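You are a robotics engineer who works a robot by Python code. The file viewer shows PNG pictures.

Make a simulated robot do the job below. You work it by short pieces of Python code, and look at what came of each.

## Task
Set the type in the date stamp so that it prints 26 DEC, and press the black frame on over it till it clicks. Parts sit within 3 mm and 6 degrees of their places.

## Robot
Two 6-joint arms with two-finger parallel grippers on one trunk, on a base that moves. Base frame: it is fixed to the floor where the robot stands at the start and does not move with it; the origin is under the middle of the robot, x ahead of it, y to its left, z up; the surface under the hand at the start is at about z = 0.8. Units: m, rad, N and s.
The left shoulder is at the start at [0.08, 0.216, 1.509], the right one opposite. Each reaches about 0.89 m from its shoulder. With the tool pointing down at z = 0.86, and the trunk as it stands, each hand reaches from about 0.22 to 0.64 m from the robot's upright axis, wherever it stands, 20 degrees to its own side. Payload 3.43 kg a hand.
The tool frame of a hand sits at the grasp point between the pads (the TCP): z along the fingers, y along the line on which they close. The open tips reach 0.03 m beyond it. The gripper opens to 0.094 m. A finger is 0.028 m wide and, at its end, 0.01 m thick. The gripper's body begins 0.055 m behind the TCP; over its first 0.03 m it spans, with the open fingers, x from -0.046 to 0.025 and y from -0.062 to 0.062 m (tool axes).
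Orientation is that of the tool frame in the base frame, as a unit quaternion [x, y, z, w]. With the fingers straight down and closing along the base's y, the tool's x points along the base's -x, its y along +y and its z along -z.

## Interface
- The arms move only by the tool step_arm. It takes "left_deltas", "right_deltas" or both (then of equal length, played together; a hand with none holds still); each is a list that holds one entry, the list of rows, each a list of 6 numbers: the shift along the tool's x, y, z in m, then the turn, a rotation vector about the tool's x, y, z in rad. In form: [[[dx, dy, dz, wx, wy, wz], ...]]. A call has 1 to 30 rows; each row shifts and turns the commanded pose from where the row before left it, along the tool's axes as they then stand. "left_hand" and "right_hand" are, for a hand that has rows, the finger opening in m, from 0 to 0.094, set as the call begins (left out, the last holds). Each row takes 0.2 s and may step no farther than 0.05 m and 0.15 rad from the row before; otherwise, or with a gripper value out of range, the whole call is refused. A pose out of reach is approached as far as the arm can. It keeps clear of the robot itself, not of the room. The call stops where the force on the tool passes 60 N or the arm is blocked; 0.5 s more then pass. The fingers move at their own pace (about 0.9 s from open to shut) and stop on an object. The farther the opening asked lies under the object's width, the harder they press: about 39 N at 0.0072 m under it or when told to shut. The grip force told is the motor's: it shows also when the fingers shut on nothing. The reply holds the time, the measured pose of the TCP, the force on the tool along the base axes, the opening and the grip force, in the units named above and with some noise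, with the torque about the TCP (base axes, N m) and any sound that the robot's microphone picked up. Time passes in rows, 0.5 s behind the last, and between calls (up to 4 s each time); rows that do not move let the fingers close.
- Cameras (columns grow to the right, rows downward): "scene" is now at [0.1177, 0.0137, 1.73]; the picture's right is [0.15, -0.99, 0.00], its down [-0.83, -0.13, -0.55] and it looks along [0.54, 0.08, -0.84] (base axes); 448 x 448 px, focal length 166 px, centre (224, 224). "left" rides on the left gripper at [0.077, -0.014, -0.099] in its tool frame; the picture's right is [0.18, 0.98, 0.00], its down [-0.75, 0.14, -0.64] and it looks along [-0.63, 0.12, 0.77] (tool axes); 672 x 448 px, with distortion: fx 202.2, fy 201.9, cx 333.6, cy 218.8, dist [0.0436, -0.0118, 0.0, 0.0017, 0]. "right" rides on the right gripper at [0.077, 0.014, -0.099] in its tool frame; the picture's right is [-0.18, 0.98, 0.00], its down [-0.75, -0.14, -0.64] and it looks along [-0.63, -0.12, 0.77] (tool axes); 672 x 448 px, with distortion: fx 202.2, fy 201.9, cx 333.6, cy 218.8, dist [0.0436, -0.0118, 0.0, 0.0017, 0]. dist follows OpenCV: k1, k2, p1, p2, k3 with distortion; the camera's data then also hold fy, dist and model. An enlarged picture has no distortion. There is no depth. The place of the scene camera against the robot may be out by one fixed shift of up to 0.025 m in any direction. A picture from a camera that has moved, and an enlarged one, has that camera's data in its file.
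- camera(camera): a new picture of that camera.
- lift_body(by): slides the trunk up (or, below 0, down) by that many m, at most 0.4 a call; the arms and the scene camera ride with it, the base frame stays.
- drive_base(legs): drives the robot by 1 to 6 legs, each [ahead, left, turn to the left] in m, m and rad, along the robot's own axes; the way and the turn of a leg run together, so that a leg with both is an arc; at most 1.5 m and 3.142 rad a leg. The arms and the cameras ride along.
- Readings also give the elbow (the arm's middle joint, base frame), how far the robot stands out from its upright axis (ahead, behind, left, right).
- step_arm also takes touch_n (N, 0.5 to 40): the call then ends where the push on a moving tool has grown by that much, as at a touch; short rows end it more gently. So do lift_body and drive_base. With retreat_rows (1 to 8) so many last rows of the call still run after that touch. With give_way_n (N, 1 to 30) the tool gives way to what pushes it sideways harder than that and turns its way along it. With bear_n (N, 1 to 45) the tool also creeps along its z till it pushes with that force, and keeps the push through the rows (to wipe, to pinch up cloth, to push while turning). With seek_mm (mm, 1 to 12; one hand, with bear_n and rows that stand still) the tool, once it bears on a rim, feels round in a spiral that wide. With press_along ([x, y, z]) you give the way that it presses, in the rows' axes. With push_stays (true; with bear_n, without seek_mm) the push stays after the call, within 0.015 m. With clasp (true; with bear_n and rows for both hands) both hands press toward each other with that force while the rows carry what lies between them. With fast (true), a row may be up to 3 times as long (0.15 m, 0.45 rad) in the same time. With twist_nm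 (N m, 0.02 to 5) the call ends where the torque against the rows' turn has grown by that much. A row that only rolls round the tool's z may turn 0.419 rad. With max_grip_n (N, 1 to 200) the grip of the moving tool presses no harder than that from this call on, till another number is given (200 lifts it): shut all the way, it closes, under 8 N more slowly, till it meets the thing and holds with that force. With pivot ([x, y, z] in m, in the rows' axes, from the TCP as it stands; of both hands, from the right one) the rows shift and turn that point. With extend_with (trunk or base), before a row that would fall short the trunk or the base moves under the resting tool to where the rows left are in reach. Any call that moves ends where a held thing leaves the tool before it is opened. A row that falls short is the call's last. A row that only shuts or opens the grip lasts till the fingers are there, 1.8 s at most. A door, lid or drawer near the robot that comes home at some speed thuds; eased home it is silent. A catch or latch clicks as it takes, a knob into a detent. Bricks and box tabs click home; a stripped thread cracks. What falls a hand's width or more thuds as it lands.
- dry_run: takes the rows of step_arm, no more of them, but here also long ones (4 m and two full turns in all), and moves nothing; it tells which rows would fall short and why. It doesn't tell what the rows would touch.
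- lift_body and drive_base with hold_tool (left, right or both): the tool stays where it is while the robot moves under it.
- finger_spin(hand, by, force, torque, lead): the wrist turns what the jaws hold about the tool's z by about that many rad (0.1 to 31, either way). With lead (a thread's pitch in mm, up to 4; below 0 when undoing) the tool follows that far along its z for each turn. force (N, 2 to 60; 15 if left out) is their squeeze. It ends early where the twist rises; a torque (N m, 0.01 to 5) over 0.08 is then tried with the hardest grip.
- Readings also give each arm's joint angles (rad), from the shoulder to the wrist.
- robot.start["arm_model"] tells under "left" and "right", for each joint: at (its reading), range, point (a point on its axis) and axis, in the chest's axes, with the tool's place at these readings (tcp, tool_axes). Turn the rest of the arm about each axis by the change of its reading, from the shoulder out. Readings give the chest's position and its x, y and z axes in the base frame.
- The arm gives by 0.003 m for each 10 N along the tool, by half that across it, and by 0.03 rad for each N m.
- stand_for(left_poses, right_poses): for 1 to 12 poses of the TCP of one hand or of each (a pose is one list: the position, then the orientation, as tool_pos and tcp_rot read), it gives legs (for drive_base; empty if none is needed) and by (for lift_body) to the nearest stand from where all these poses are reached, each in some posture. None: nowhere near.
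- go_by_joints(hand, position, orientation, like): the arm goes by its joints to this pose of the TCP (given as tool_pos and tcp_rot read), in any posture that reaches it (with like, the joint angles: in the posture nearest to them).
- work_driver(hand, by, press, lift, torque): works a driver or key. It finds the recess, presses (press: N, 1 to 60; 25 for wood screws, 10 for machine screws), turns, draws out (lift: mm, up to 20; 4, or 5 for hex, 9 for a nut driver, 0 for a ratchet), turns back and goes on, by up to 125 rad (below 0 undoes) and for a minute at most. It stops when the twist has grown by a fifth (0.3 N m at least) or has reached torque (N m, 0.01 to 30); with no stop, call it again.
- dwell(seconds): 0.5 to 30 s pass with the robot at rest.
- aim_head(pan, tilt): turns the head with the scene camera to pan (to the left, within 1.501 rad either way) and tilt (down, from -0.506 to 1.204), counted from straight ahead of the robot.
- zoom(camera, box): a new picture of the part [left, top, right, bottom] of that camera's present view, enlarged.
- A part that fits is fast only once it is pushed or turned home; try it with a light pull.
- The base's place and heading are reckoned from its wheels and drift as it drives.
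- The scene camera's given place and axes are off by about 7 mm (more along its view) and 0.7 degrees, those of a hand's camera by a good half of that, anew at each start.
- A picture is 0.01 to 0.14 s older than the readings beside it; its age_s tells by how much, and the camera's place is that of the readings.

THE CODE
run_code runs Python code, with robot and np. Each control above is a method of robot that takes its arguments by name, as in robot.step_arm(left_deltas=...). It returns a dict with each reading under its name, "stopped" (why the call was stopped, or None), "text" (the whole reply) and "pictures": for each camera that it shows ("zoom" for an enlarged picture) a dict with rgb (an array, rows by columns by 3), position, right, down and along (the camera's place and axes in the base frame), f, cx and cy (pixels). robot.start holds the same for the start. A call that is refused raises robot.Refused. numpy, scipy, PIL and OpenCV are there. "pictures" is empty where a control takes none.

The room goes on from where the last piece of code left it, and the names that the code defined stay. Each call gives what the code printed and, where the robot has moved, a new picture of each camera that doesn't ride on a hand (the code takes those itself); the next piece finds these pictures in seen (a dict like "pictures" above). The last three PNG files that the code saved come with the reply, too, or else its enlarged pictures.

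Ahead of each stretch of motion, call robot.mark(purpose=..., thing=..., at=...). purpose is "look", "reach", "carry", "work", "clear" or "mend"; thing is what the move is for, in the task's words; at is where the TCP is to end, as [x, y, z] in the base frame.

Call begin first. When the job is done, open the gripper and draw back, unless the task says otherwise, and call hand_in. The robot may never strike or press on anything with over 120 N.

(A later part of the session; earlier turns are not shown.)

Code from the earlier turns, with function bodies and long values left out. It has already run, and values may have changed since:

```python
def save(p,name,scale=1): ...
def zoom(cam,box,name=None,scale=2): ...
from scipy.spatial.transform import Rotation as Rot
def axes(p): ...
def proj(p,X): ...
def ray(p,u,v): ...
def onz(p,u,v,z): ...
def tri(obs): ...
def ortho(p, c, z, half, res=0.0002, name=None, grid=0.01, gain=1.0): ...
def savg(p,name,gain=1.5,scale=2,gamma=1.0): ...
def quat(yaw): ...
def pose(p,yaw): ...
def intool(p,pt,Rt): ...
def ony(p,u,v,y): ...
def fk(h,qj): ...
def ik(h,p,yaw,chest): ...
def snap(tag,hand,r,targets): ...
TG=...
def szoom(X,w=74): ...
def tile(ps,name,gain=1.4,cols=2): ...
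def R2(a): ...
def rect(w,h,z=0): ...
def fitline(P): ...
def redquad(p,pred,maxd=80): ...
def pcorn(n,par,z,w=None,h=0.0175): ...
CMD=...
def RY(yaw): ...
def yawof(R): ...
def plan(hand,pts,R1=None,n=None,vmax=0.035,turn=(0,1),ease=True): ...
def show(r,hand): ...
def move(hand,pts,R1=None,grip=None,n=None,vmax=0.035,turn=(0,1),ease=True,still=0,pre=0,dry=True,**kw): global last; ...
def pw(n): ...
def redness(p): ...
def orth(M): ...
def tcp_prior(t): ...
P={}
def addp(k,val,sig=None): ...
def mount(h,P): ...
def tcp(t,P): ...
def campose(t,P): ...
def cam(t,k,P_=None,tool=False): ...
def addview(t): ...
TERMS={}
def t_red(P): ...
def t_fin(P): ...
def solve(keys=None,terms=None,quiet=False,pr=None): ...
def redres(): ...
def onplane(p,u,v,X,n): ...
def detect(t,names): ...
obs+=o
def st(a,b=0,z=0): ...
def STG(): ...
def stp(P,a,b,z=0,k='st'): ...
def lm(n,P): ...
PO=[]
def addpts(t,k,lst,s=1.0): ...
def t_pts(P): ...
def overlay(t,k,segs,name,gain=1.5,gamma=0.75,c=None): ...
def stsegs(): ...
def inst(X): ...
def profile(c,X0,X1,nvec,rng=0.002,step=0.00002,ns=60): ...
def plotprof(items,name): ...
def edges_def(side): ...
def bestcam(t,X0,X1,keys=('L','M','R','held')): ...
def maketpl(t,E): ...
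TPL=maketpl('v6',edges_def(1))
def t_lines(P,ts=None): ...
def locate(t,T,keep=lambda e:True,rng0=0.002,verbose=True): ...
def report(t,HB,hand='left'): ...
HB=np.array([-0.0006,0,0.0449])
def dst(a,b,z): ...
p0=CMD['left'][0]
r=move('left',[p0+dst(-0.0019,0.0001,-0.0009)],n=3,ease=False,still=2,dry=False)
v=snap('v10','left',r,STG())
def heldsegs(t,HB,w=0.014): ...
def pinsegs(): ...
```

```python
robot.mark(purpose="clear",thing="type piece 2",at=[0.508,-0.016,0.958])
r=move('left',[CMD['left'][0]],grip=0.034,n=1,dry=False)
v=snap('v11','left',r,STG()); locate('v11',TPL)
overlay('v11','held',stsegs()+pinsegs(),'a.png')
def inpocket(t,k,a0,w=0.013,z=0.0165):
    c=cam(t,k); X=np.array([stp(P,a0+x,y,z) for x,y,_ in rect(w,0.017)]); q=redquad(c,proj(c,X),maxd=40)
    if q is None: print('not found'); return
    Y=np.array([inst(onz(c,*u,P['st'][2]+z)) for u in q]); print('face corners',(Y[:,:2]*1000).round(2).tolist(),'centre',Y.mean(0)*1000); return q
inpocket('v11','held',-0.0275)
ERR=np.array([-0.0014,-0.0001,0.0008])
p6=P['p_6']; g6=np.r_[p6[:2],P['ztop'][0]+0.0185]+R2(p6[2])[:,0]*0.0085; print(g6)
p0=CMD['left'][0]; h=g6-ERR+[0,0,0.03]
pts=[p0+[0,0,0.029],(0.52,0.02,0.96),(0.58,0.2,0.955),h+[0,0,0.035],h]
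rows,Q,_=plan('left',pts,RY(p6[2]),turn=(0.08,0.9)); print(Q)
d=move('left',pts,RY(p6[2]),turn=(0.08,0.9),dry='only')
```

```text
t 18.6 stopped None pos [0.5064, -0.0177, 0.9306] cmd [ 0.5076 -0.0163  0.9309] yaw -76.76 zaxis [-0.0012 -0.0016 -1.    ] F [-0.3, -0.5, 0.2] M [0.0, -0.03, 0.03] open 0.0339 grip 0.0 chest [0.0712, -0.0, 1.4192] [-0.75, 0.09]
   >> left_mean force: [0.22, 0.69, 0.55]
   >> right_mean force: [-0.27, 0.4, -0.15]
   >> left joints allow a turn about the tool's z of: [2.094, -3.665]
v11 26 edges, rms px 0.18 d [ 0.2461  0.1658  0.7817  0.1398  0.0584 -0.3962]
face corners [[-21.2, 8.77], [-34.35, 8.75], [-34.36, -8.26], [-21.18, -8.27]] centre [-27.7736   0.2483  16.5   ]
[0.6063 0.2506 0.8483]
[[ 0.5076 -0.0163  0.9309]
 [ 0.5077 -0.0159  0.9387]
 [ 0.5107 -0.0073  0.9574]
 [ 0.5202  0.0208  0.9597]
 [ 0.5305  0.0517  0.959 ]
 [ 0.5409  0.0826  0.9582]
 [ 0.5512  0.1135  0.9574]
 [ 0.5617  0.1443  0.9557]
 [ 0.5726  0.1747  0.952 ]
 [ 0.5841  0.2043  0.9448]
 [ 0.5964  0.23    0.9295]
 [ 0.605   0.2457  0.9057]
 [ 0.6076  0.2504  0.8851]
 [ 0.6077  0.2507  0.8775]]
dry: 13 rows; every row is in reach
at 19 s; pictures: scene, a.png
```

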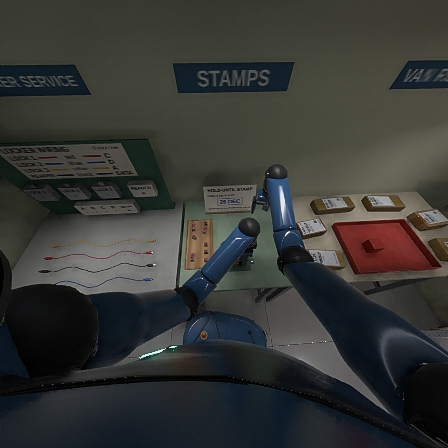

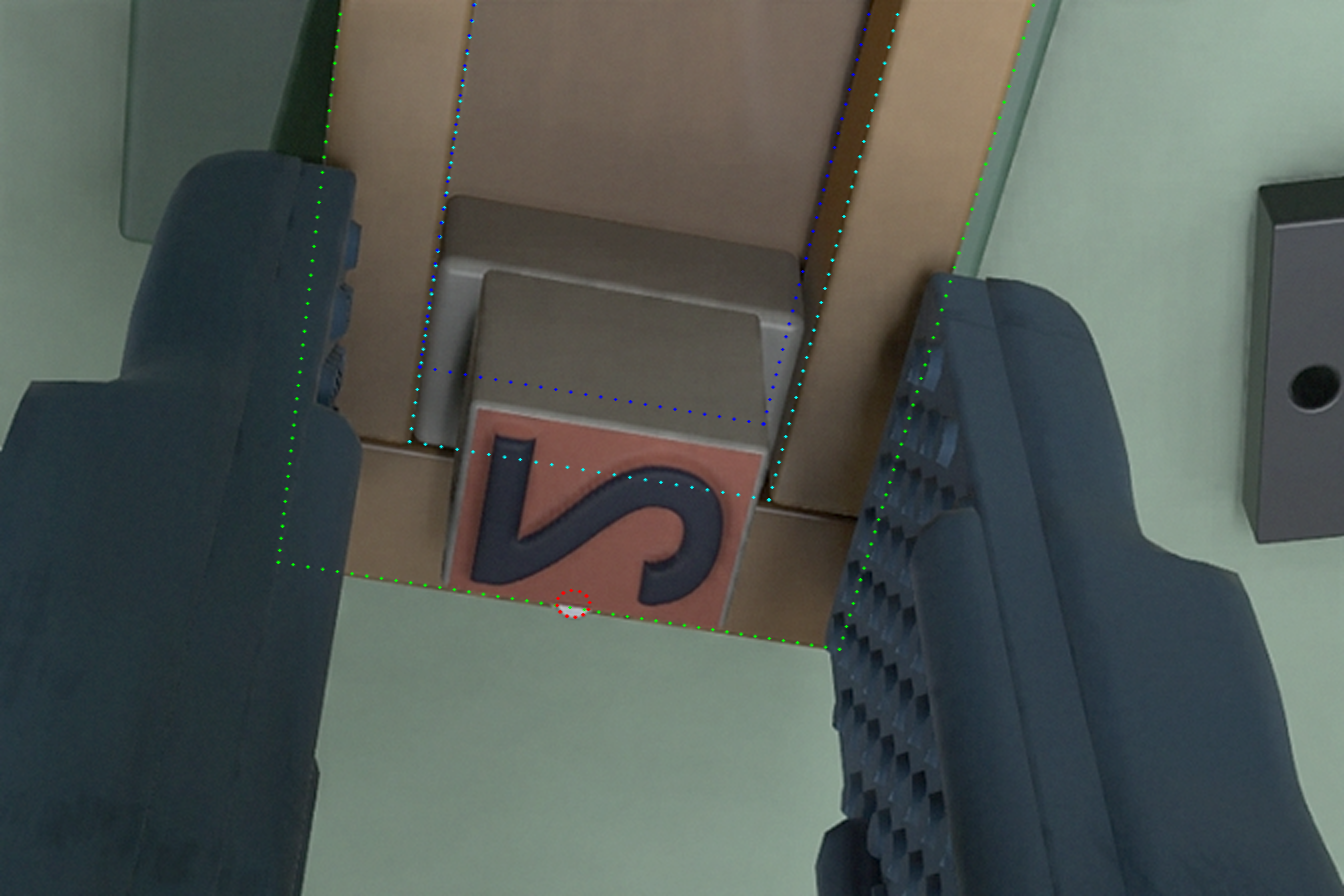

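```python
robot.mark(purpose="reach",thing="type piece 6",at=[0.606,0.251,0.848])
r=move('left',pts,RY(p6[2]),turn=(0.08,0.9),n=16,dry=False)
TG['6']=((0.598,0.253,0.818),0.025); TG['DEC']=((0.657,0.206,0.818),0.033); TG['OCT']=((0.6615,0.273,0.818),0.033); TG['3']=((0.568,0.179,0.818),0.025);TG['5']=((0.5255,0.169,0.818),0.025)
v=snap('v12','left',r,{k:TG[k] for k in ('6','DEC','OCT','3','5')}); savg(v['full'],'b.png',1.2,1.5); savg(v['z']['6'],'a.png',1.5,1.5,0.75)
addview('v12'); o=detect('v12',['6','3','5']); print([(x[1],x[2]) for x in o]); obs+=o
solve(keys=['d_v12'],terms=['red'],quiet=True); print(redres()[-len(o):]); p,R=tcp('v12',P); print(p,'err',(p-CMD['left'][0])*1000,yawof(Rot.from_matrix(R)),R[:,2]); print('piece top in tool',R.T@(np.r_[P['p_6'][:2],P['ztop']]-p)*1000)
```

```text
t 22.2 stopped None pos [0.6072, 0.2525, 0.8767] cmd [0.6077 0.2507 0.8775] yaw -16.10 zaxis [ 0.0003  0.002  -1.    ] F [-0.7, -0.2, 0.7] M [0.02, 0.03, 0.01] open 0.0339 grip 0.0 chest [0.0714, 0.0002, 1.4192] [-0.75, 0.09]
   >> left joints allow a turn about the tool's z of: [2.618, -3.316]
[('6', '6'), ('3', '3'), ('5', '5')]
[('v12', '6', 0.11), ('v12', '3', 0.17), ('v12', '5', 0.18)]
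[0.6062 0.2526 0.8764] err [-1.5054  1.9428 -1.0821] -16.09082077037708 [ 0.0001  0.0019 -1.    ]
piece top in tool [ 7.8131 -2.01   46.6174]
at 22 s; pictures: scene, b.png, a.png
```

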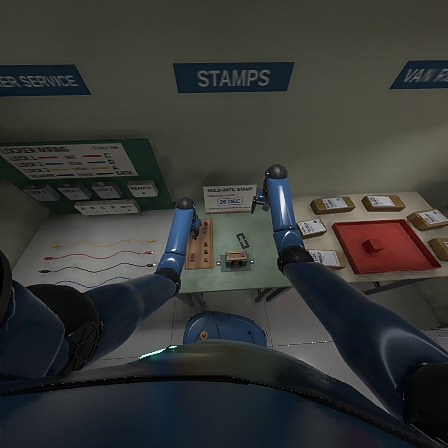

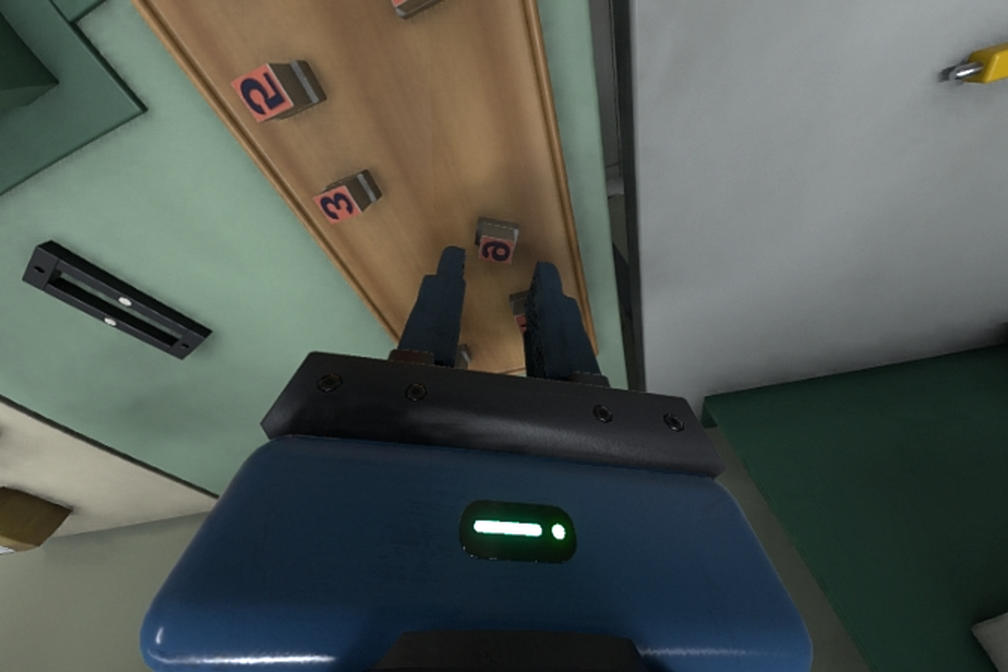

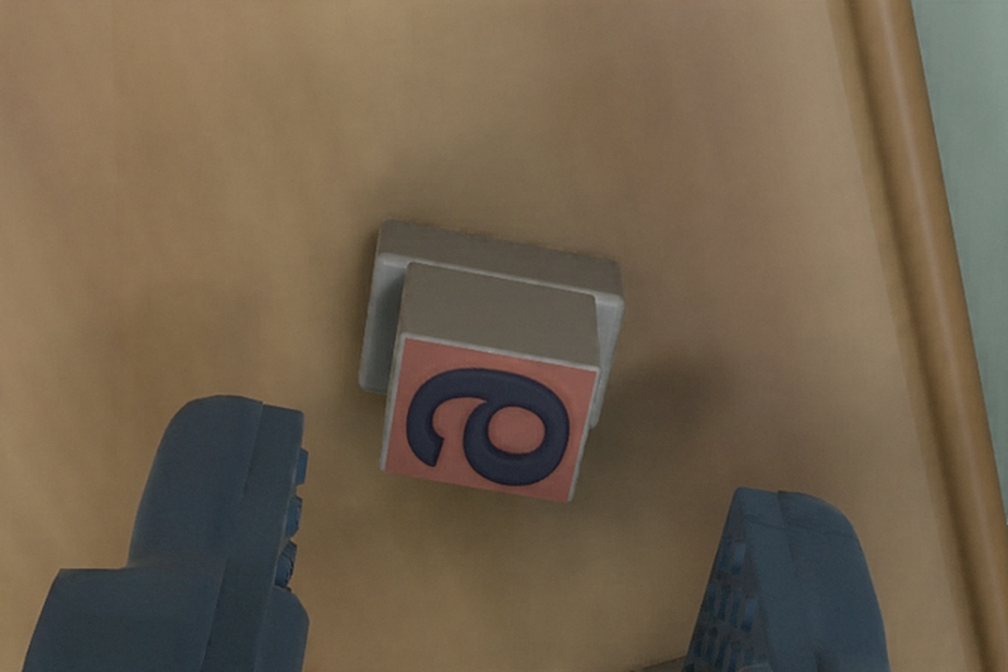

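```python
r=move('left',[g6-ERR+[0,-0.0003,0]],n=4,dry=False)
v=snap('v13','left',r,{k:TG[k] for k in ('6','3','5')}); savg(v['z']['6'],'a.png',1.5,1.5,0.75)
addview('v13'); o=detect('v13',['6','3','5']); print([(x[1],x[2]) for x in o]); obs+=o
solve(keys=['d_v13'],terms=['red'],quiet=True); print(redres()[-len(o):]); p,R=tcp('v13',P); print(p,'err',(p-CMD['left'][0])*1000,yawof(Rot.from_matrix(R)),R[:,2]); print('piece top in tool',R.T@(np.r_[P['p_6'][:2],P['ztop']]-p)*1000)
```

```text
t 23.4 stopped None pos [0.606, 0.252, 0.8487] cmd [0.6077 0.2504 0.8475] yaw -16.10 zaxis [-0.0014  0.0042 -1.    ] F [0.2, 0.4, -0.6] M [0.01, -0.01, 0.03] open 0.0339 grip 0.1 chest [0.0712, 0.0001, 1.4192] [-0.75, 0.09]
   >> left joints allow a turn about the tool's z of: [2.618, -3.316]
[('6', '6'), ('3', '3'), ('5', '5')]
[('v13', '6', 0.19), ('v13', '3', 0.25), ('v13', '5', 0.28)]
[0.6059 0.2511 0.8475] err [-1.8694  0.7344  0.0045] -16.131971428349054 [-0.0002  0.0024 -1.    ]
piece top in tool [ 7.8848 -0.4172 17.7106]
at 23 s; pictures: scene, a.png
```

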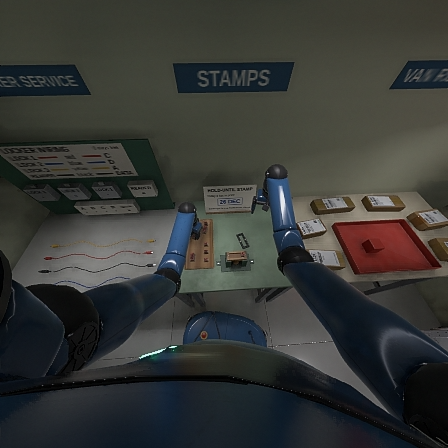

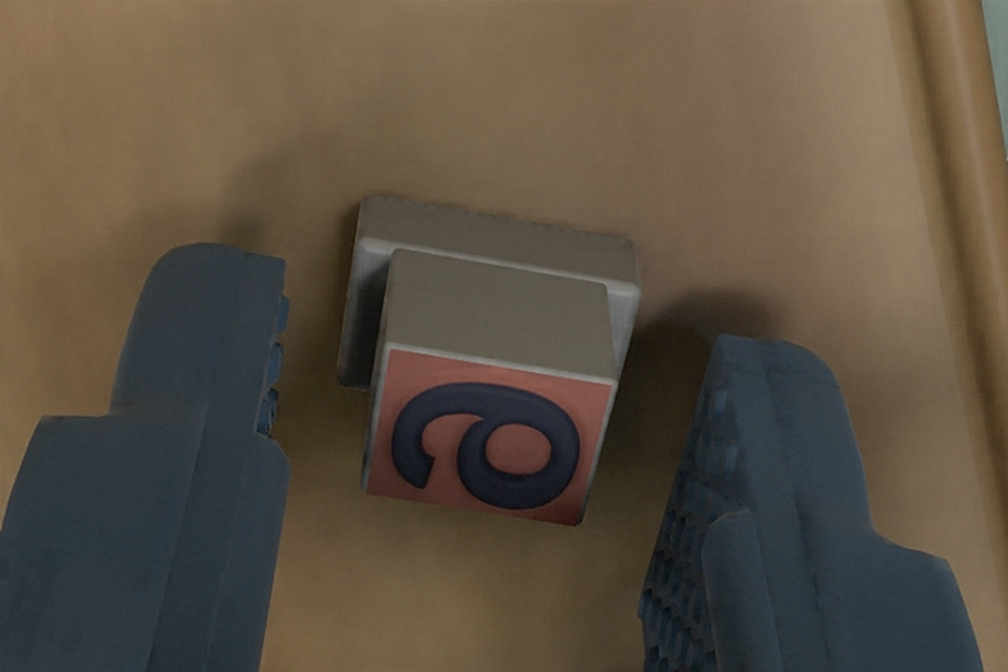

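```python
r=move('left',[CMD['left'][0]+R2(p6[2])[:,0]*0.0007],grip=0.0,n=1,still=5,dry=False,max_grip_n=22)
v=snap('v14','left',r,{k:TG[k] for k in ('6','3','5')}); savg(v['z']['6'],'a.png',1.5,2,0.75)
addview('v14'); o=detect('v14',['3','5']); obs+=o
solve(keys=['d_v14'],terms=['red'],quiet=True); print(redres()[-len(o):]); p,R=tcp('v14',P); print(p,'err',(p-CMD['left'][0])*1000,yawof(Rot.from_matrix(R)),R[:,2]); print('piece top in tool',R.T@(np.r_[P['p_6'][:2],P['ztop']]-p)*1000)
p0=CMD['left'][0]; SY=P['st'][3]; ST=P['st'][:3].copy()
h=st(-0.0117+0.0087)-ERR; h[2]=0.957
pts=[p0+[0,0,0.07],(0.55,0.16,0.96),(0.502,0.06,0.96),h]
rows,Q,_=plan('left',pts,RY(SY),turn=(0.1,0.95)); print(Q)
d=move('left',pts,RY(SY),turn=(0.1,0.95),dry='only')
```

```text
t 25.8 stopped None pos [0.6075, 0.2509, 0.8467] cmd [0.6084 0.2502 0.8475] yaw -16.10 zaxis [-0.0014  0.0042 -1.    ] F [-0.1, -0.1, 0.2] M [0.0, 0.01, -0.02] open 0.017 grip 19.2 chest [0.0712, 0.0001, 1.4192] [-0.75, 0.09]
   >> left_mean force: [-0.16, 0.13, -0.12]
   >> right_mean force: [-0.2, -0.06, -0.08]
   >> left joints allow a turn about the tool's z of: [2.618, -3.316]
[('v14', '3', 0.08), ('v14', '5', 0.11)]
[0.606  0.2503 0.8474] err [-2.3944  0.108  -0.151 ] -16.14488073014764 [-0.0015  0.0025 -1.    ]
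piece top in tool [ 8.2322  0.3349 17.5677]
[[0.6084 0.2502 0.8475]
 [0.6084 0.2501 0.8504]
 [0.6082 0.2499 0.8588]
 [0.6074 0.2486 0.8718]
 [0.6053 0.2454 0.888 ]
 [0.6012 0.239  0.9052]
 [0.5948 0.2291 0.9204]
 [0.5865 0.2164 0.9322]
 [0.577  0.2017 0.9403]
 [0.5674 0.1862 0.9466]
 [0.5578 0.1703 0.9518]
 [0.5486 0.1538 0.9557]
 [0.5395 0.137  0.9584]
 [0.5308 0.1198 0.9598]
 [0.5225 0.1024 0.96  ]
 [0.5154 0.0845 0.9598]
 [0.5097 0.0661 0.9594]
 [0.5056 0.0478 0.9589]
 [0.5032 0.0314 0.9582]
 [0.5022 0.0184 0.9576]
 [0.502  0.0101 0.9572]
 [0.502  0.0073 0.957 ]]
dry: 21 rows; every row is in reach
at 26 s; pictures: scene, a.png
```

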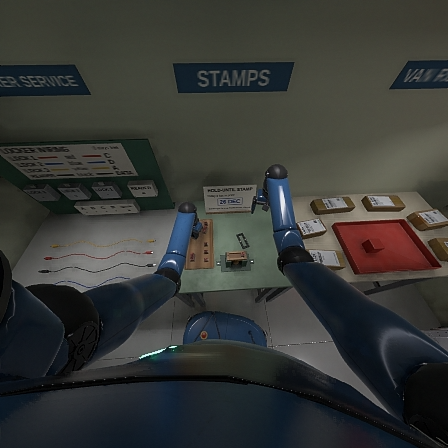

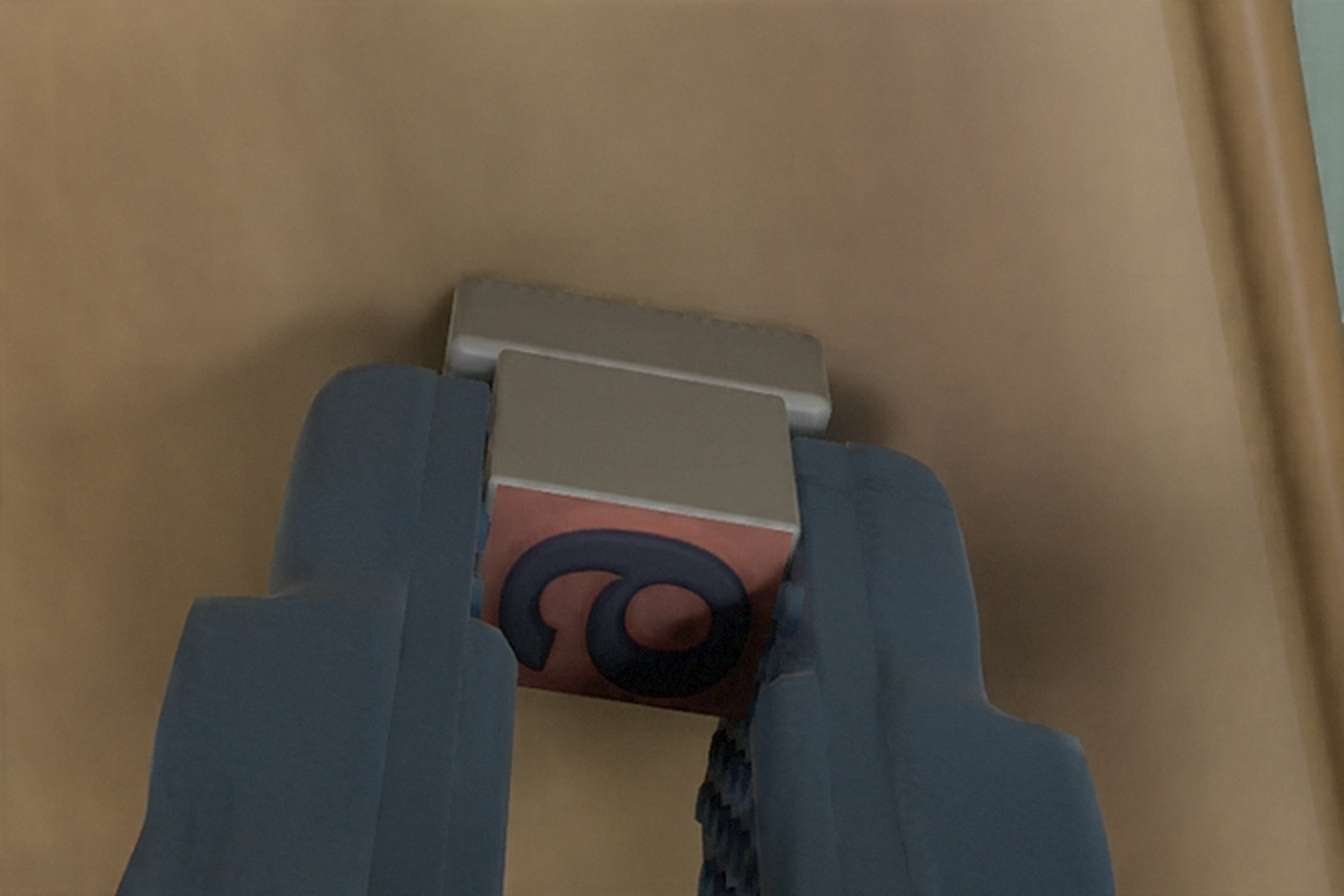

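```python
robot.mark(purpose="carry",thing="type piece 6",at=[0.501,0.005,0.9305])
h=st(-0.008+0.0083)-ERR; h[2]=0.955
pts=[p0+[0,0,0.07],(0.55,0.16,0.96),(0.502,0.06,0.96),h]
r=move('left',pts,RY(SY),turn=(0.1,0.95),dry=False,still=2)
def STG(): return {'stamp':(st(0),0.06),'R':(st(-0.033),0.028),'L':(st(0.033),0.028),'M':(st(-0.008),0.028),'held':(CMD['left'][0]+CMD['left'][1].apply([0.008,0,0.03]),0.02),'frame':((0.630,-0.014,0.805),0.065)}
v=snap('v15','left',r,STG()); savg(v['z']['R'],'a.png',1.5,2,0.75); savg(v['z']['held'],'b.png',1.5,2,0.75); savg(v['z']['frame'],'c.png',1.5,2,0.75)
```

```text
t 30.5 stopped None pos [0.4995, 0.0085, 0.9554] cmd [0.5012 0.0106 0.955 ] yaw 103.07 zaxis [ 0.0025  0.0031 -1.    ] F [0.7, 0.2, 0.1] M [0.03, -0.01, -0.01] open 0.017 grip 19.5 chest [0.0711, 0.0001, 1.4192] [-0.75, 0.09]
   >> left_mean force: [-0.14, -0.28, -0.26]
   >> right_mean force: [-0.01, 0.34, -0.23]
   >> left joints allow a turn about the tool's z of: [5.236, -0.524]
at 31 s; pictures: scene, a.png, b.png, c.png
```

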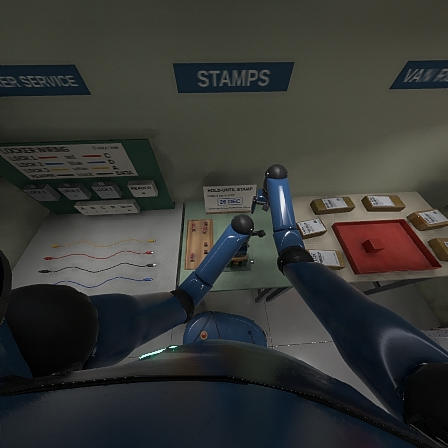

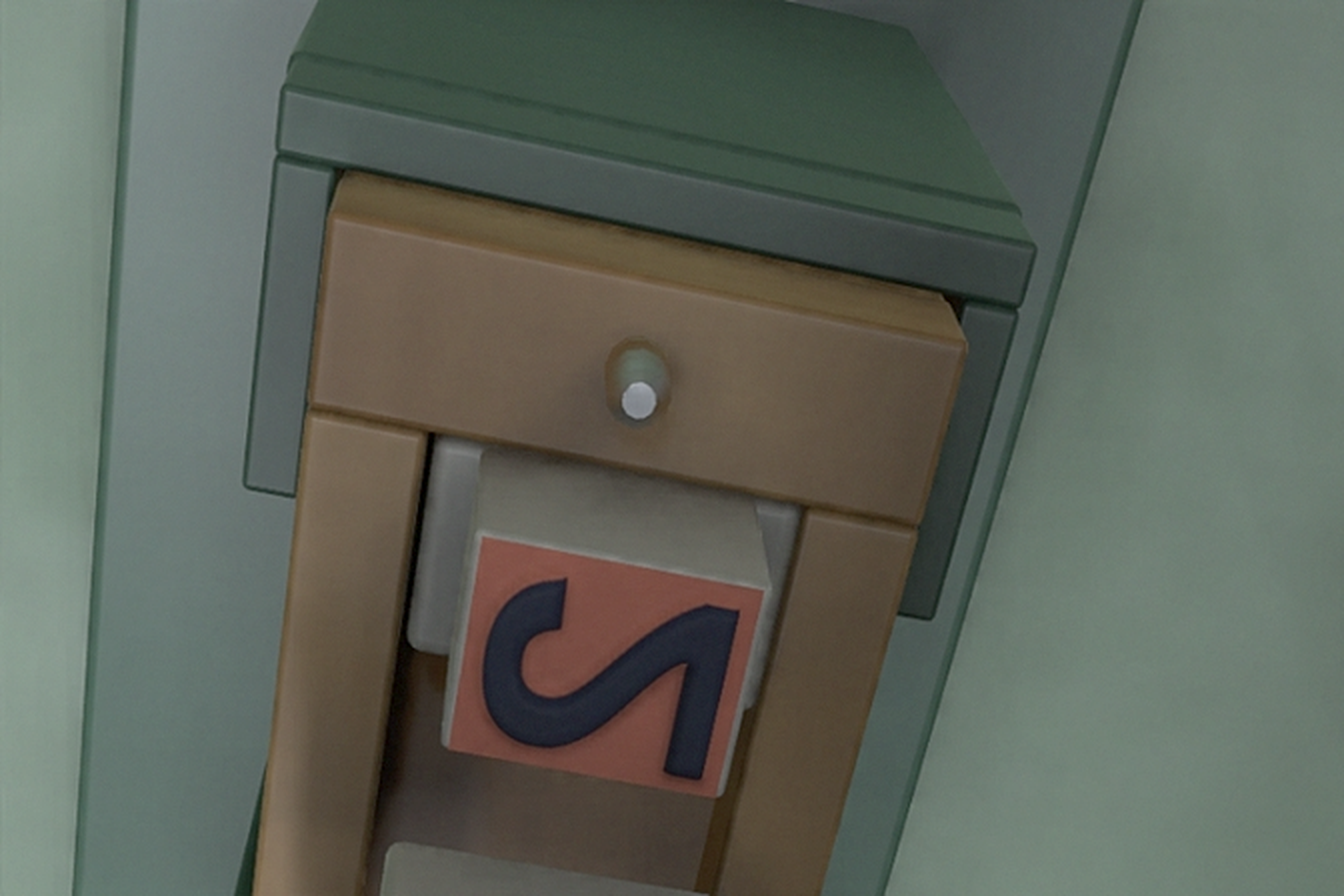

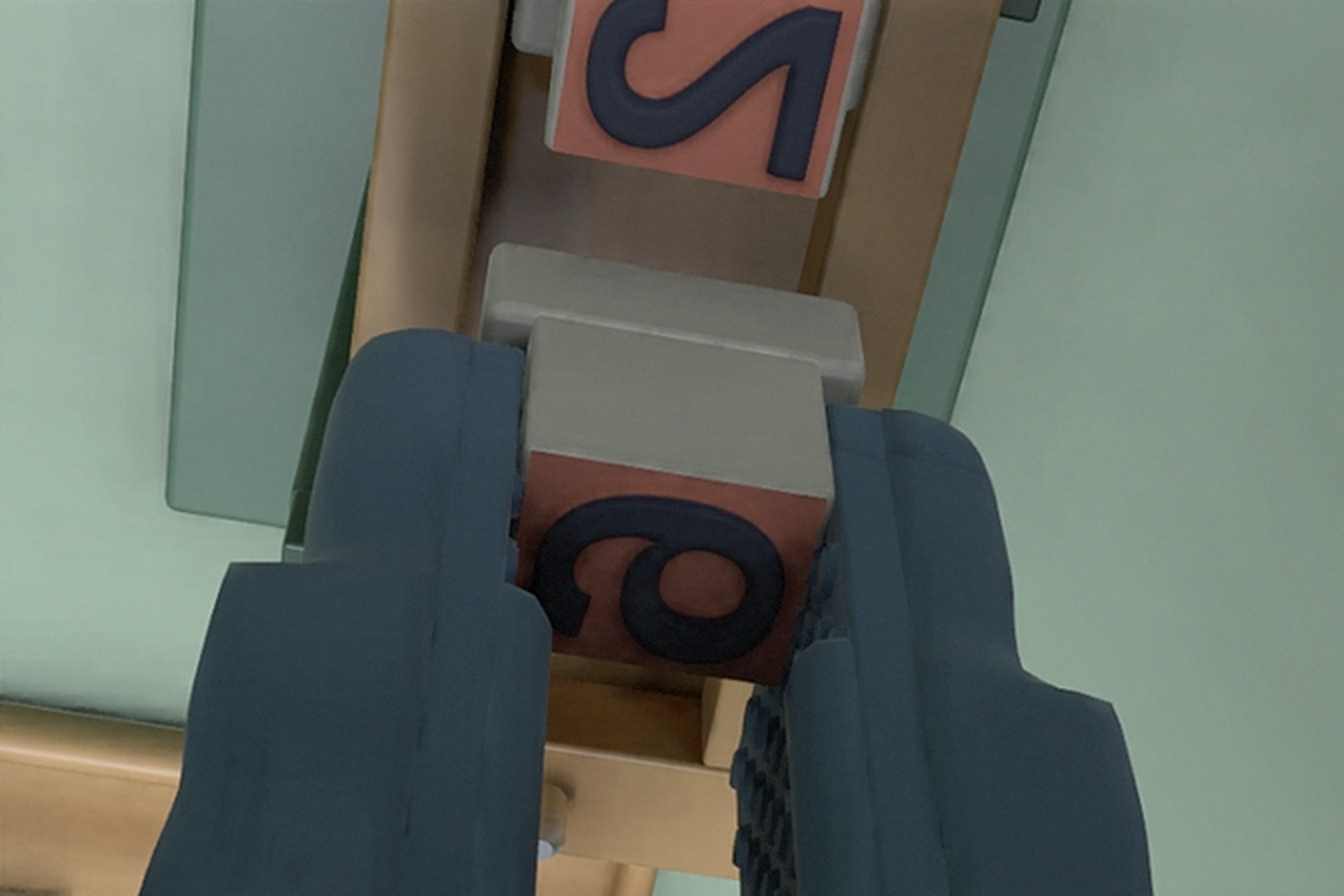

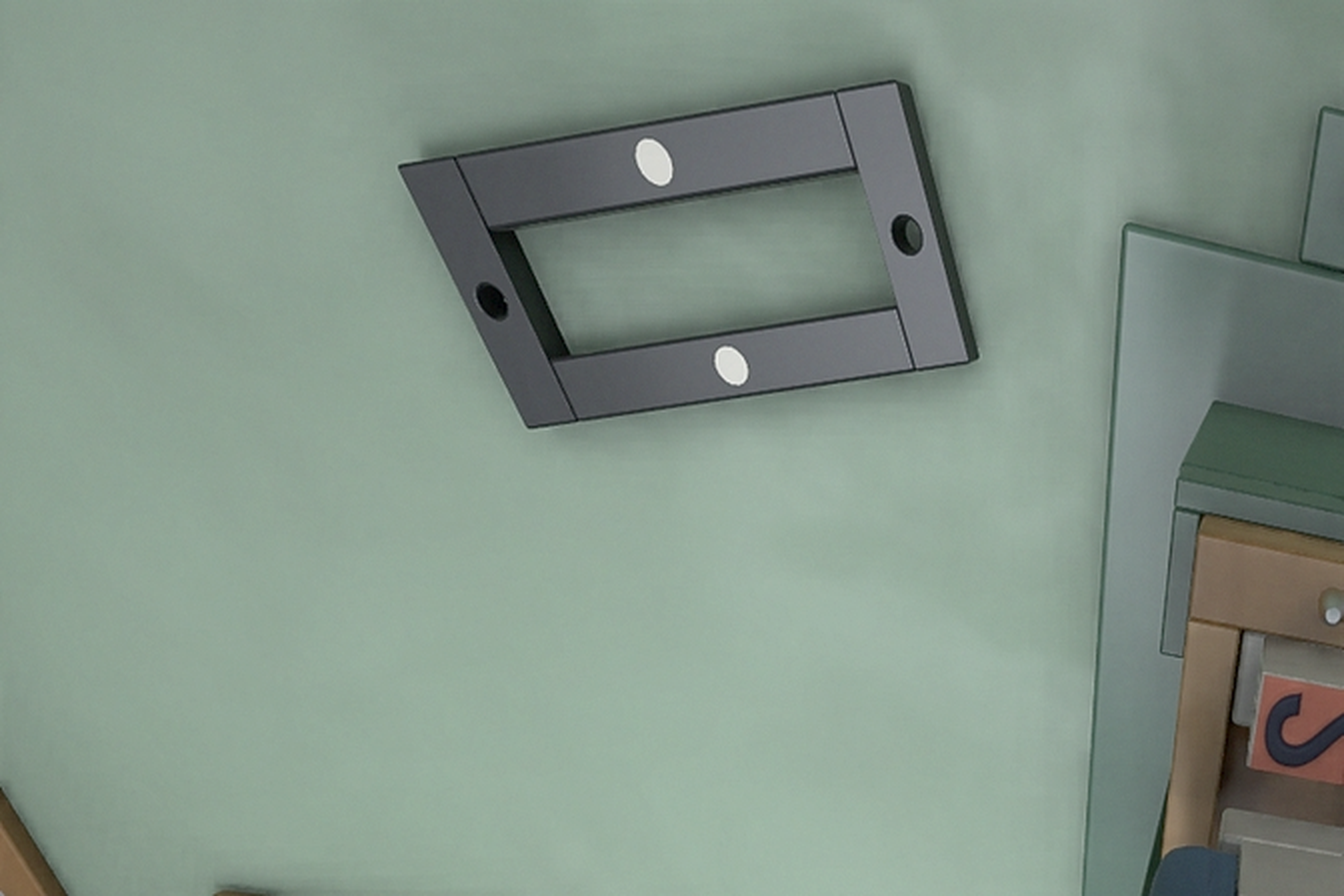

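```python
addview('v15')
addpts('v15','R',[(('pin',-1),(639,400)),(('in',-1,-1),(427,432)),(('in',-1,1),(803,509)),(('seam',-1,-1),(308,407)),(('seam',-1,1),(919,528)),(('out',-1,-1),(329,213)),(('out',-1,1),(968,346))],1.0)
addpts('v15','held',[(('in',1,1),(703,768))],2.0)
addpts('v15','frame',[(('hole',1),(492,301)),(('hole',-1),(907,234)),(('dot',-1),(654,162)),(('dot',1),(731,366))],0.6)
addpts('v9','held',[(('pin',-1),(443*4/3,459*4/3))],1.0)
SO=[('v11','held','2',inpocket('v11','held',-0.0275)),('v15','R','2',inpocket('v15','R',-0.0275))]
addp('s_2',[-0.0275,0,0]); addp('zs',[0.0165])
def t_set(P):
    out=[]
    for t,k,n,q in SO:
        X=pcorn(n,P['s_'+n],P['zs'][0],P['red'][int(len(n)==3)],P['red'][2]); X=X@R2(P['st'][3]).T+P['st'][:3]
        out.append(((proj(cam(t,k,P),X)-q)/0.5).ravel())
    return np.concatenate(out)
TERMS['set']=t_set; TERMS['lines']=t_lines
solve(pr=['m_left','m_right','ztop','red','fin','st','sd','fr','fd','d_v15','s_2','zs','p_DEC'])
e=t_pts(P).reshape(-1,2); print([(o[0],o[2],x.round(1)) for o,x in zip(PO,e) if abs(x).max()>1.0])
c=cam('v15','M'); eb=R2(P['st'][3])[:,1]; it=[]
for lab,b in [('near out',0.02),('near in',0.0124),('far in',-0.0124),('far out',-0.02)]:
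    s,pr=profile(c,stp(P,-0.018,b),stp(P,-0.008,b),eb,0.002); it.append((lab,s+b,pr))
plotprof(it,'a.png')
```

```text
face corners [[-21.2, 8.77], [-34.35, 8.75], [-34.36, -8.26], [-21.18, -8.27]] centre [-27.7736   0.2483  16.5   ]
face corners [[-21.78, 7.97], [-34.8, 7.97], [-34.79, -9.06], [-21.77, -9.06]] centre [-28.2841  -0.5457  16.5   ]
{'red': 0.41, 'fin': 0.44, 'pts': 0.54, 'set': 0.5, 'lines': 0.38}
m_left [ 0.00298  0.00085 -0.00585 -0.00065 -0.00261  0.00011] +- [0.0003 0.0002 0.0009 0.0006 0.0008 0.0012]
m_right [-0.00179  0.0005   0.0005  -0.00108 -0.00277  0.01027] +- [0.0016 0.0014 0.0013 0.0035 0.0034 0.002 ]
ztop [0.82932] +- [0.0009]
red [0.013   0.03905 0.01699] +- [0.     0.0001 0.    ]
fin [0.01374 0.00059 0.03025] +- [0.0003 0.0001 0.0007]
st [  0.50024   0.0101    0.89588 103.21058] +- [0.0002 0.0002 0.0009 0.0722]
sd [0.03456 0.01238 0.04586 0.01996 0.00984 0.04066 0.00701] +- [0.     0.     0.0001 0.     0.0002 0.0001 0.0001]
fr [ 0.6309  -0.01419  0.8071  30.56003] +- [0.0003 0.0003 0.0009 0.142 ]
fd [0.01486] +- [0.0001]
d_v15 [-0.00046  0.00009 -0.00015 -0.00005 -0.00017  0.00012] +- [0.0003 0.0003 0.0003 0.0008 0.0007 0.0007]
s_2 [-0.02766  0.00028 -0.02421] +- [0.0001 0.     0.1277]
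zs [0.01665] +- [0.0001]
p_DEC [ 0.65726  0.20552 -4.31366] +- [0.0003 0.0002 0.195 ]
[('s0', ('in', -1, 1), array([-1.1,  0. ])), ('v0', ('in', 1, 1), array([ 1.2, -0.2])), ('v0', ('in', -1, 1), array([-1.3, -0.2])), ('v0', ('pin', -1), array([0.2, 1.4])), ('v0', ('seam', 1, 1), array([-1.,  0.])), ('v0', ('out', -1, -1), array([ 1.1, -0.4])), ('v6', ('in', 1, 1), array([ 1. , -0.3])), ('v6', ('in', 1, -1), array([ 1. , -1.3])), ('v6', ('seam', 1, 1), array([1.2, 0.2])), ('v6', ('seam', 1, -1), array([0.7, 1. ])), ('v15', ('seam', -1, -1), array([-0.2,  1. ])), ('v15', ('in', 1, 1), array([-0. , -1.4]))]
at 31 s; pictures: a.png
```

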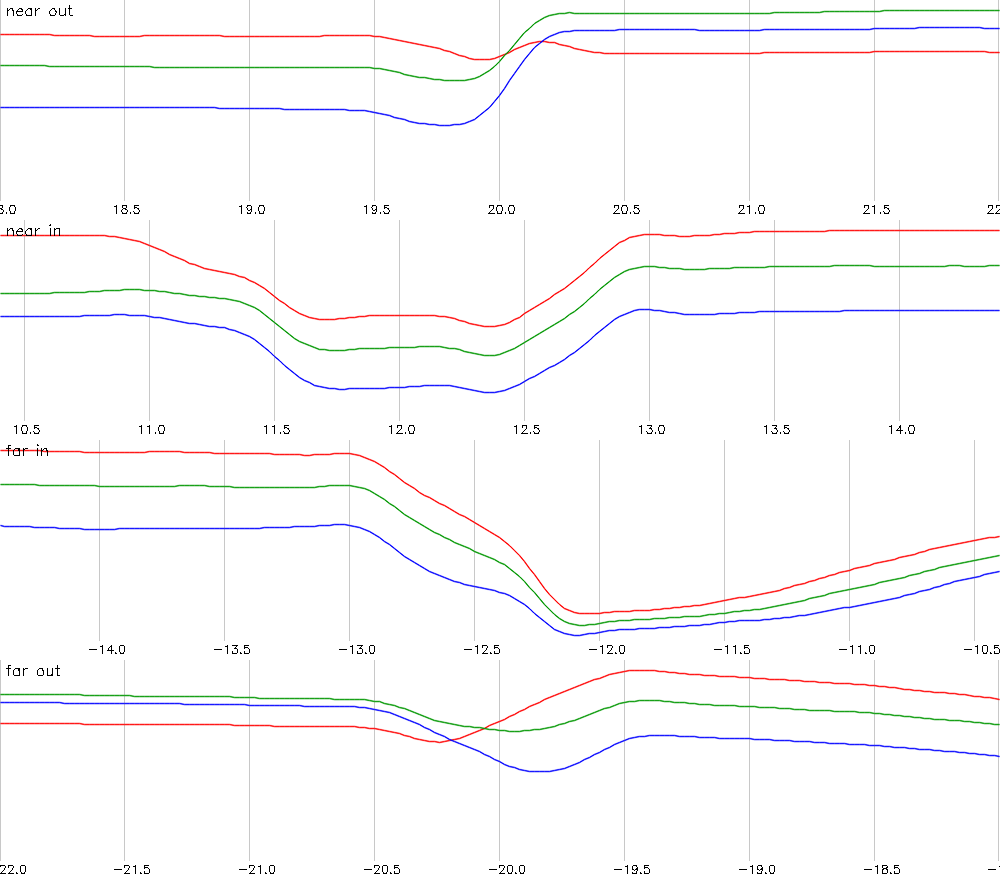

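```python
E2=[]
for a0,a1 in [(-0.044,-0.037),(-0.033,-0.026),(-0.02,-0.013),(-0.013,-0.006)]:
    for b in (0.02,-0.02): E2.append(((a0,b),(a1,b),1))
for b in (0.0129,-0.0129): E2.append(((-0.032,b),(-0.023,b),1))
for b0,b1 in [(0.014,0.019),(-0.019,-0.014)]: E2.append(((-0.0345,b0),(-0.0345,b1),0))
for b0,b1 in [(0.005,0.018),(-0.018,-0.005)]: E2.append(((-0.0459,b0),(-0.0459,b1),0))
TPL2=maketpl('v15',E2); print(len(TPL2))
p,R=tcp('v14',P); ztool=p[2]-P['ztop'][0]; print('top in tool z',ztool, R.T@(np.r_[P['p_6'][:2],P['ztop']]-p)*1000)
c=cam('v15','held',tool=True)
for uv in [(532,450),(826,498),(552,655),(783,685)]: print(uv,onz(c,uv[0]/2,uv[1]/2,ztool)*1000)
xf=onz(c,679/2,474/2,ztool)[0]+0.0005
for uv in [(505,243),(845,302),(485,285),(861,335),(530,340),(822,385)]: print(uv,onplane(c,uv[0]/2,uv[1]/2,np.array([xf,0,0]),np.array([1.,0,0]))*1000)
HB=np.array([xf-0.007,0,ztool+0.026]); print(HB); report('v15',HB)
overlay('v15','held',stsegs()+heldsegs('v15',HB)+pinsegs(),'a.png');
```

```text
14
top in tool z 0.01800695258685614 [ 7.8775  0.4534 18.0256]
(532, 450) [13.861  -8.3337 18.007 ]
(826, 498) [13.9267  8.5287 18.007 ]
(552, 655) [ 0.6632 -5.1423 18.007 ]
(783, 685) [ 1.1025  8.8412 18.007 ]
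(505, 243) [ 14.3936 -11.2107  43.3296]
(845, 302) [14.3936 11.0133 43.4968]
(485, 285) [ 14.3936 -12.1225  36.7629]
(861, 335) [14.3936 11.7929 39.0103]
(530, 340) [14.3936 -9.0525 30.3808]
(822, 385) [14.3936  8.8541 31.0866]
[0.0074 0.     0.044 ]
held bottom in stamp [-7.8171  0.9214 16.4204] | tcp-cmd [-0.7812  2.124   1.3278] | yaw 103.16 tool z in stamp [ 0.0033 -0.0035 -1.    ]
at 31 s; pictures: a.png
```

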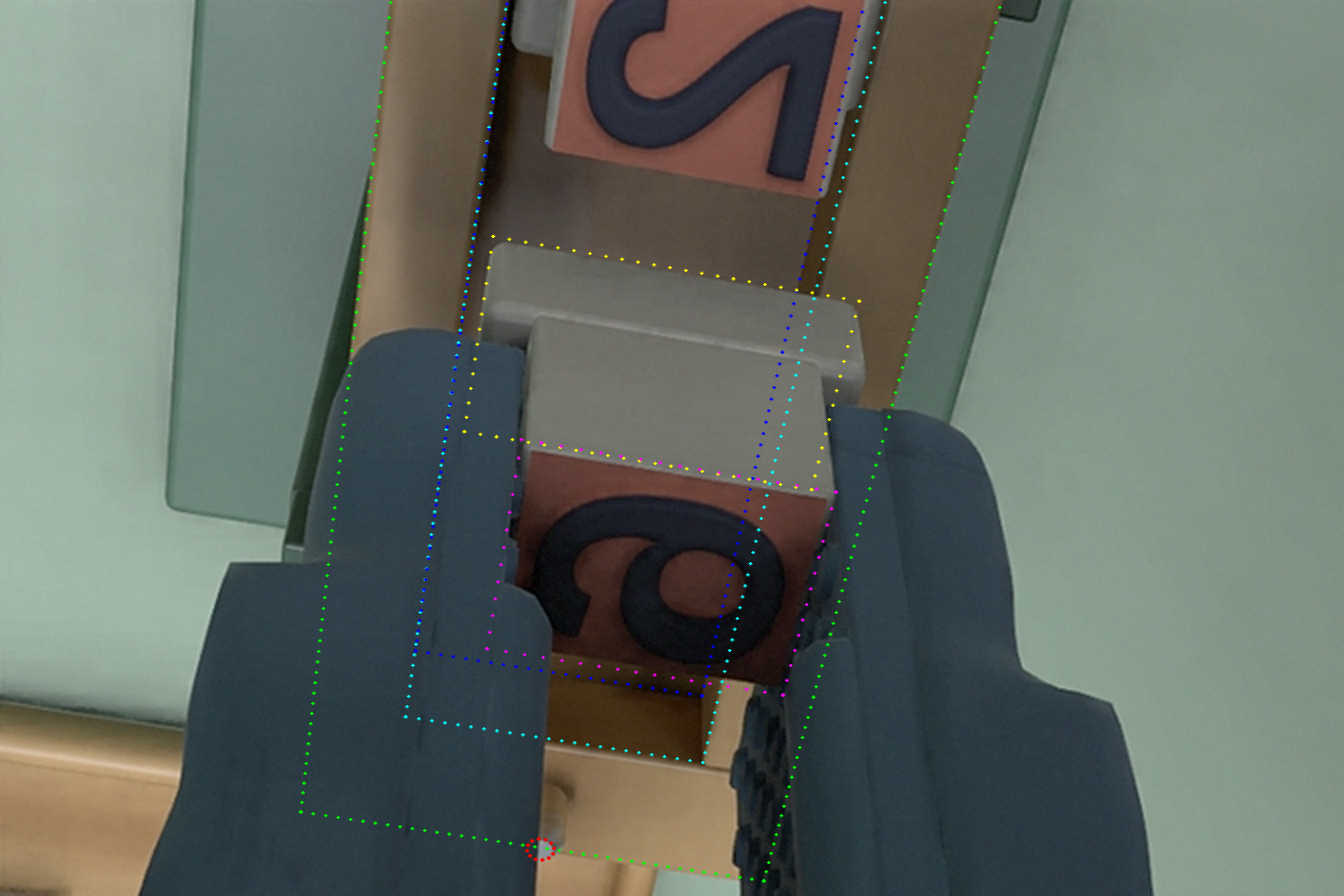

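```python
HB[1]=-0.00013
p0=CMD['left'][0]
r=move('left',[p0+dst(-0.003,-0.0005,-0.006),p0+dst(-0.0035,-0.0005,-0.0145)],n=4,still=2,dry=False)
def STG(): return {'R':(st(-0.033),0.028),'L':(st(0.033),0.028),'M':(st(-0.008),0.028),'held':(CMD['left'][0]+CMD['left'][1].apply([0.008,0,0.03]),0.02)}
v=snap('v16','left',r,STG()); locate('v16',TPL2); report('v16',HB); overlay('v16','M',stsegs()+heldsegs('v16',HB),'a.png');
```

```text
t 31.8 stopped None pos [0.5025, 0.006, 0.9408] cmd [0.5025 0.0073 0.9405] yaw 103.07 zaxis [ 0.0025  0.0031 -1.    ] F [-1.0, 0.0, -0.1] M [0.03, 0.02, 0.03] open 0.017 grip 19.1 chest [0.0711, 0.0001, 1.4192] [-0.75, 0.09]
   >> left_mean force: [0.19, 0.02, -0.27]
   >> right_mean force: [0.06, 0.2, 0.03]
   >> left joints allow a turn about the tool's z of: [5.236, -0.524]
v16 12 edges, rms px 0.13 d [-0.568   0.0825  0.0222  0.0499  0.0339  0.1864]
held bottom in stamp [-11.8376  -0.6629   1.0068] | tcp-cmd [-1.2714  1.1773  0.4088] | yaw 103.15 tool z in stamp [ 0.0026 -0.0037 -1.    ]
at 32 s; pictures: scene, a.png
```

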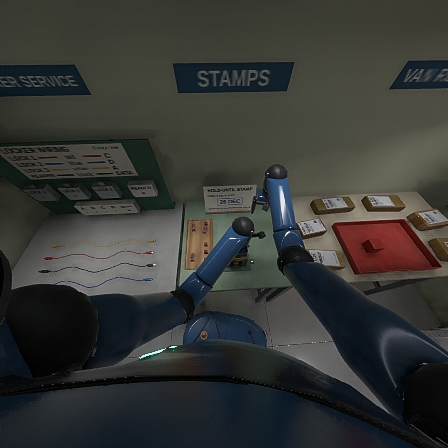

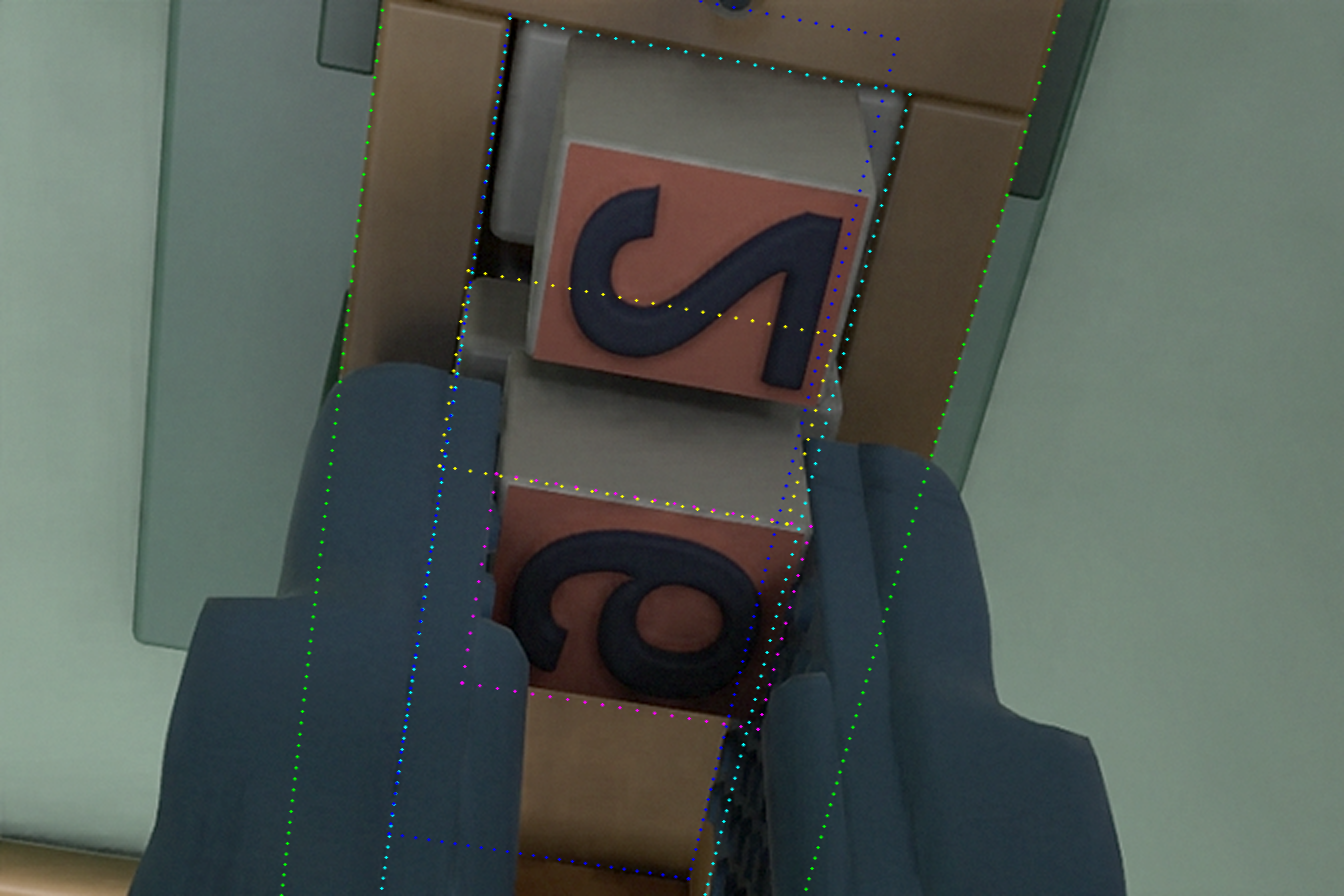

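```python
p0=CMD['left'][0]
r=move('left',[p0+dst(0,0.0007,0)],n=1,still=1,dry=False)
v=snap('v17','left',r,STG()); locate('v17',TPL2); hb=report('v17',HB); t_='v17'
if abs(hb[1])<0.00025:
    r=move('left',[CMD['left'][0]+dst(0,0,-0.0098)],n=7,ease=False,dry=False,touch_n=3)
    v=snap('v18','left',r,STG()); locate('v18',TPL2); report('v18',HB); t_='v18'
overlay(t_,'M',stsegs()+heldsegs(t_,HB),'a.png');
```

```text
t 32.3 stopped None pos [0.5012, 0.0062, 0.9407] cmd [0.5018 0.0071 0.9405] yaw 103.07 zaxis [ 0.0025  0.0031 -1.    ] F [0.2, 0.8, 0.4] M [-0.02, -0.01, -0.03] open 0.017 grip 18.9 chest [0.0712, 0.0001, 1.4192] [-0.75, 0.09]
   >> left joints allow a turn about the tool's z of: [5.236, -0.524]
v17 14 edges, rms px 0.17 d [-0.2398 -0.2199  0.1551 -0.0242  0.0074  0.2455]
held bottom in stamp [-11.7852   0.112    0.7046] | tcp-cmd [-1.2507  1.2249  0.1119] | yaw 103.15 tool z in stamp [ 0.0033 -0.0031 -1.    ]
t 34.1 stopped None pos [0.5011, 0.0075, 0.9299] cmd [0.5018 0.0071 0.9307] yaw 103.07 zaxis [ 0.0025  0.0031 -1.    ] F [-0.2, -0.4, -0.4] M [-0.03, -0.01, -0.03] open 0.017 grip 19.0 chest [0.0711, 0.0001, 1.4192] [-0.75, 0.09]
   >> left joints allow a turn about the tool's z of: [5.236, -0.524]
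v18 9 edges, rms px 0.17 d [-0.2323 -0.7116 -0.1038  0.0392 -0.0807  0.5316]
held bottom in stamp [-11.4096  -0.0853  -9.4129] | tcp-cmd [-0.8787  1.0489 -0.2051] | yaw 103.17 tool z in stamp [ 0.0034 -0.0035 -1.    ]
at 34 s; pictures: scene, a.png
```

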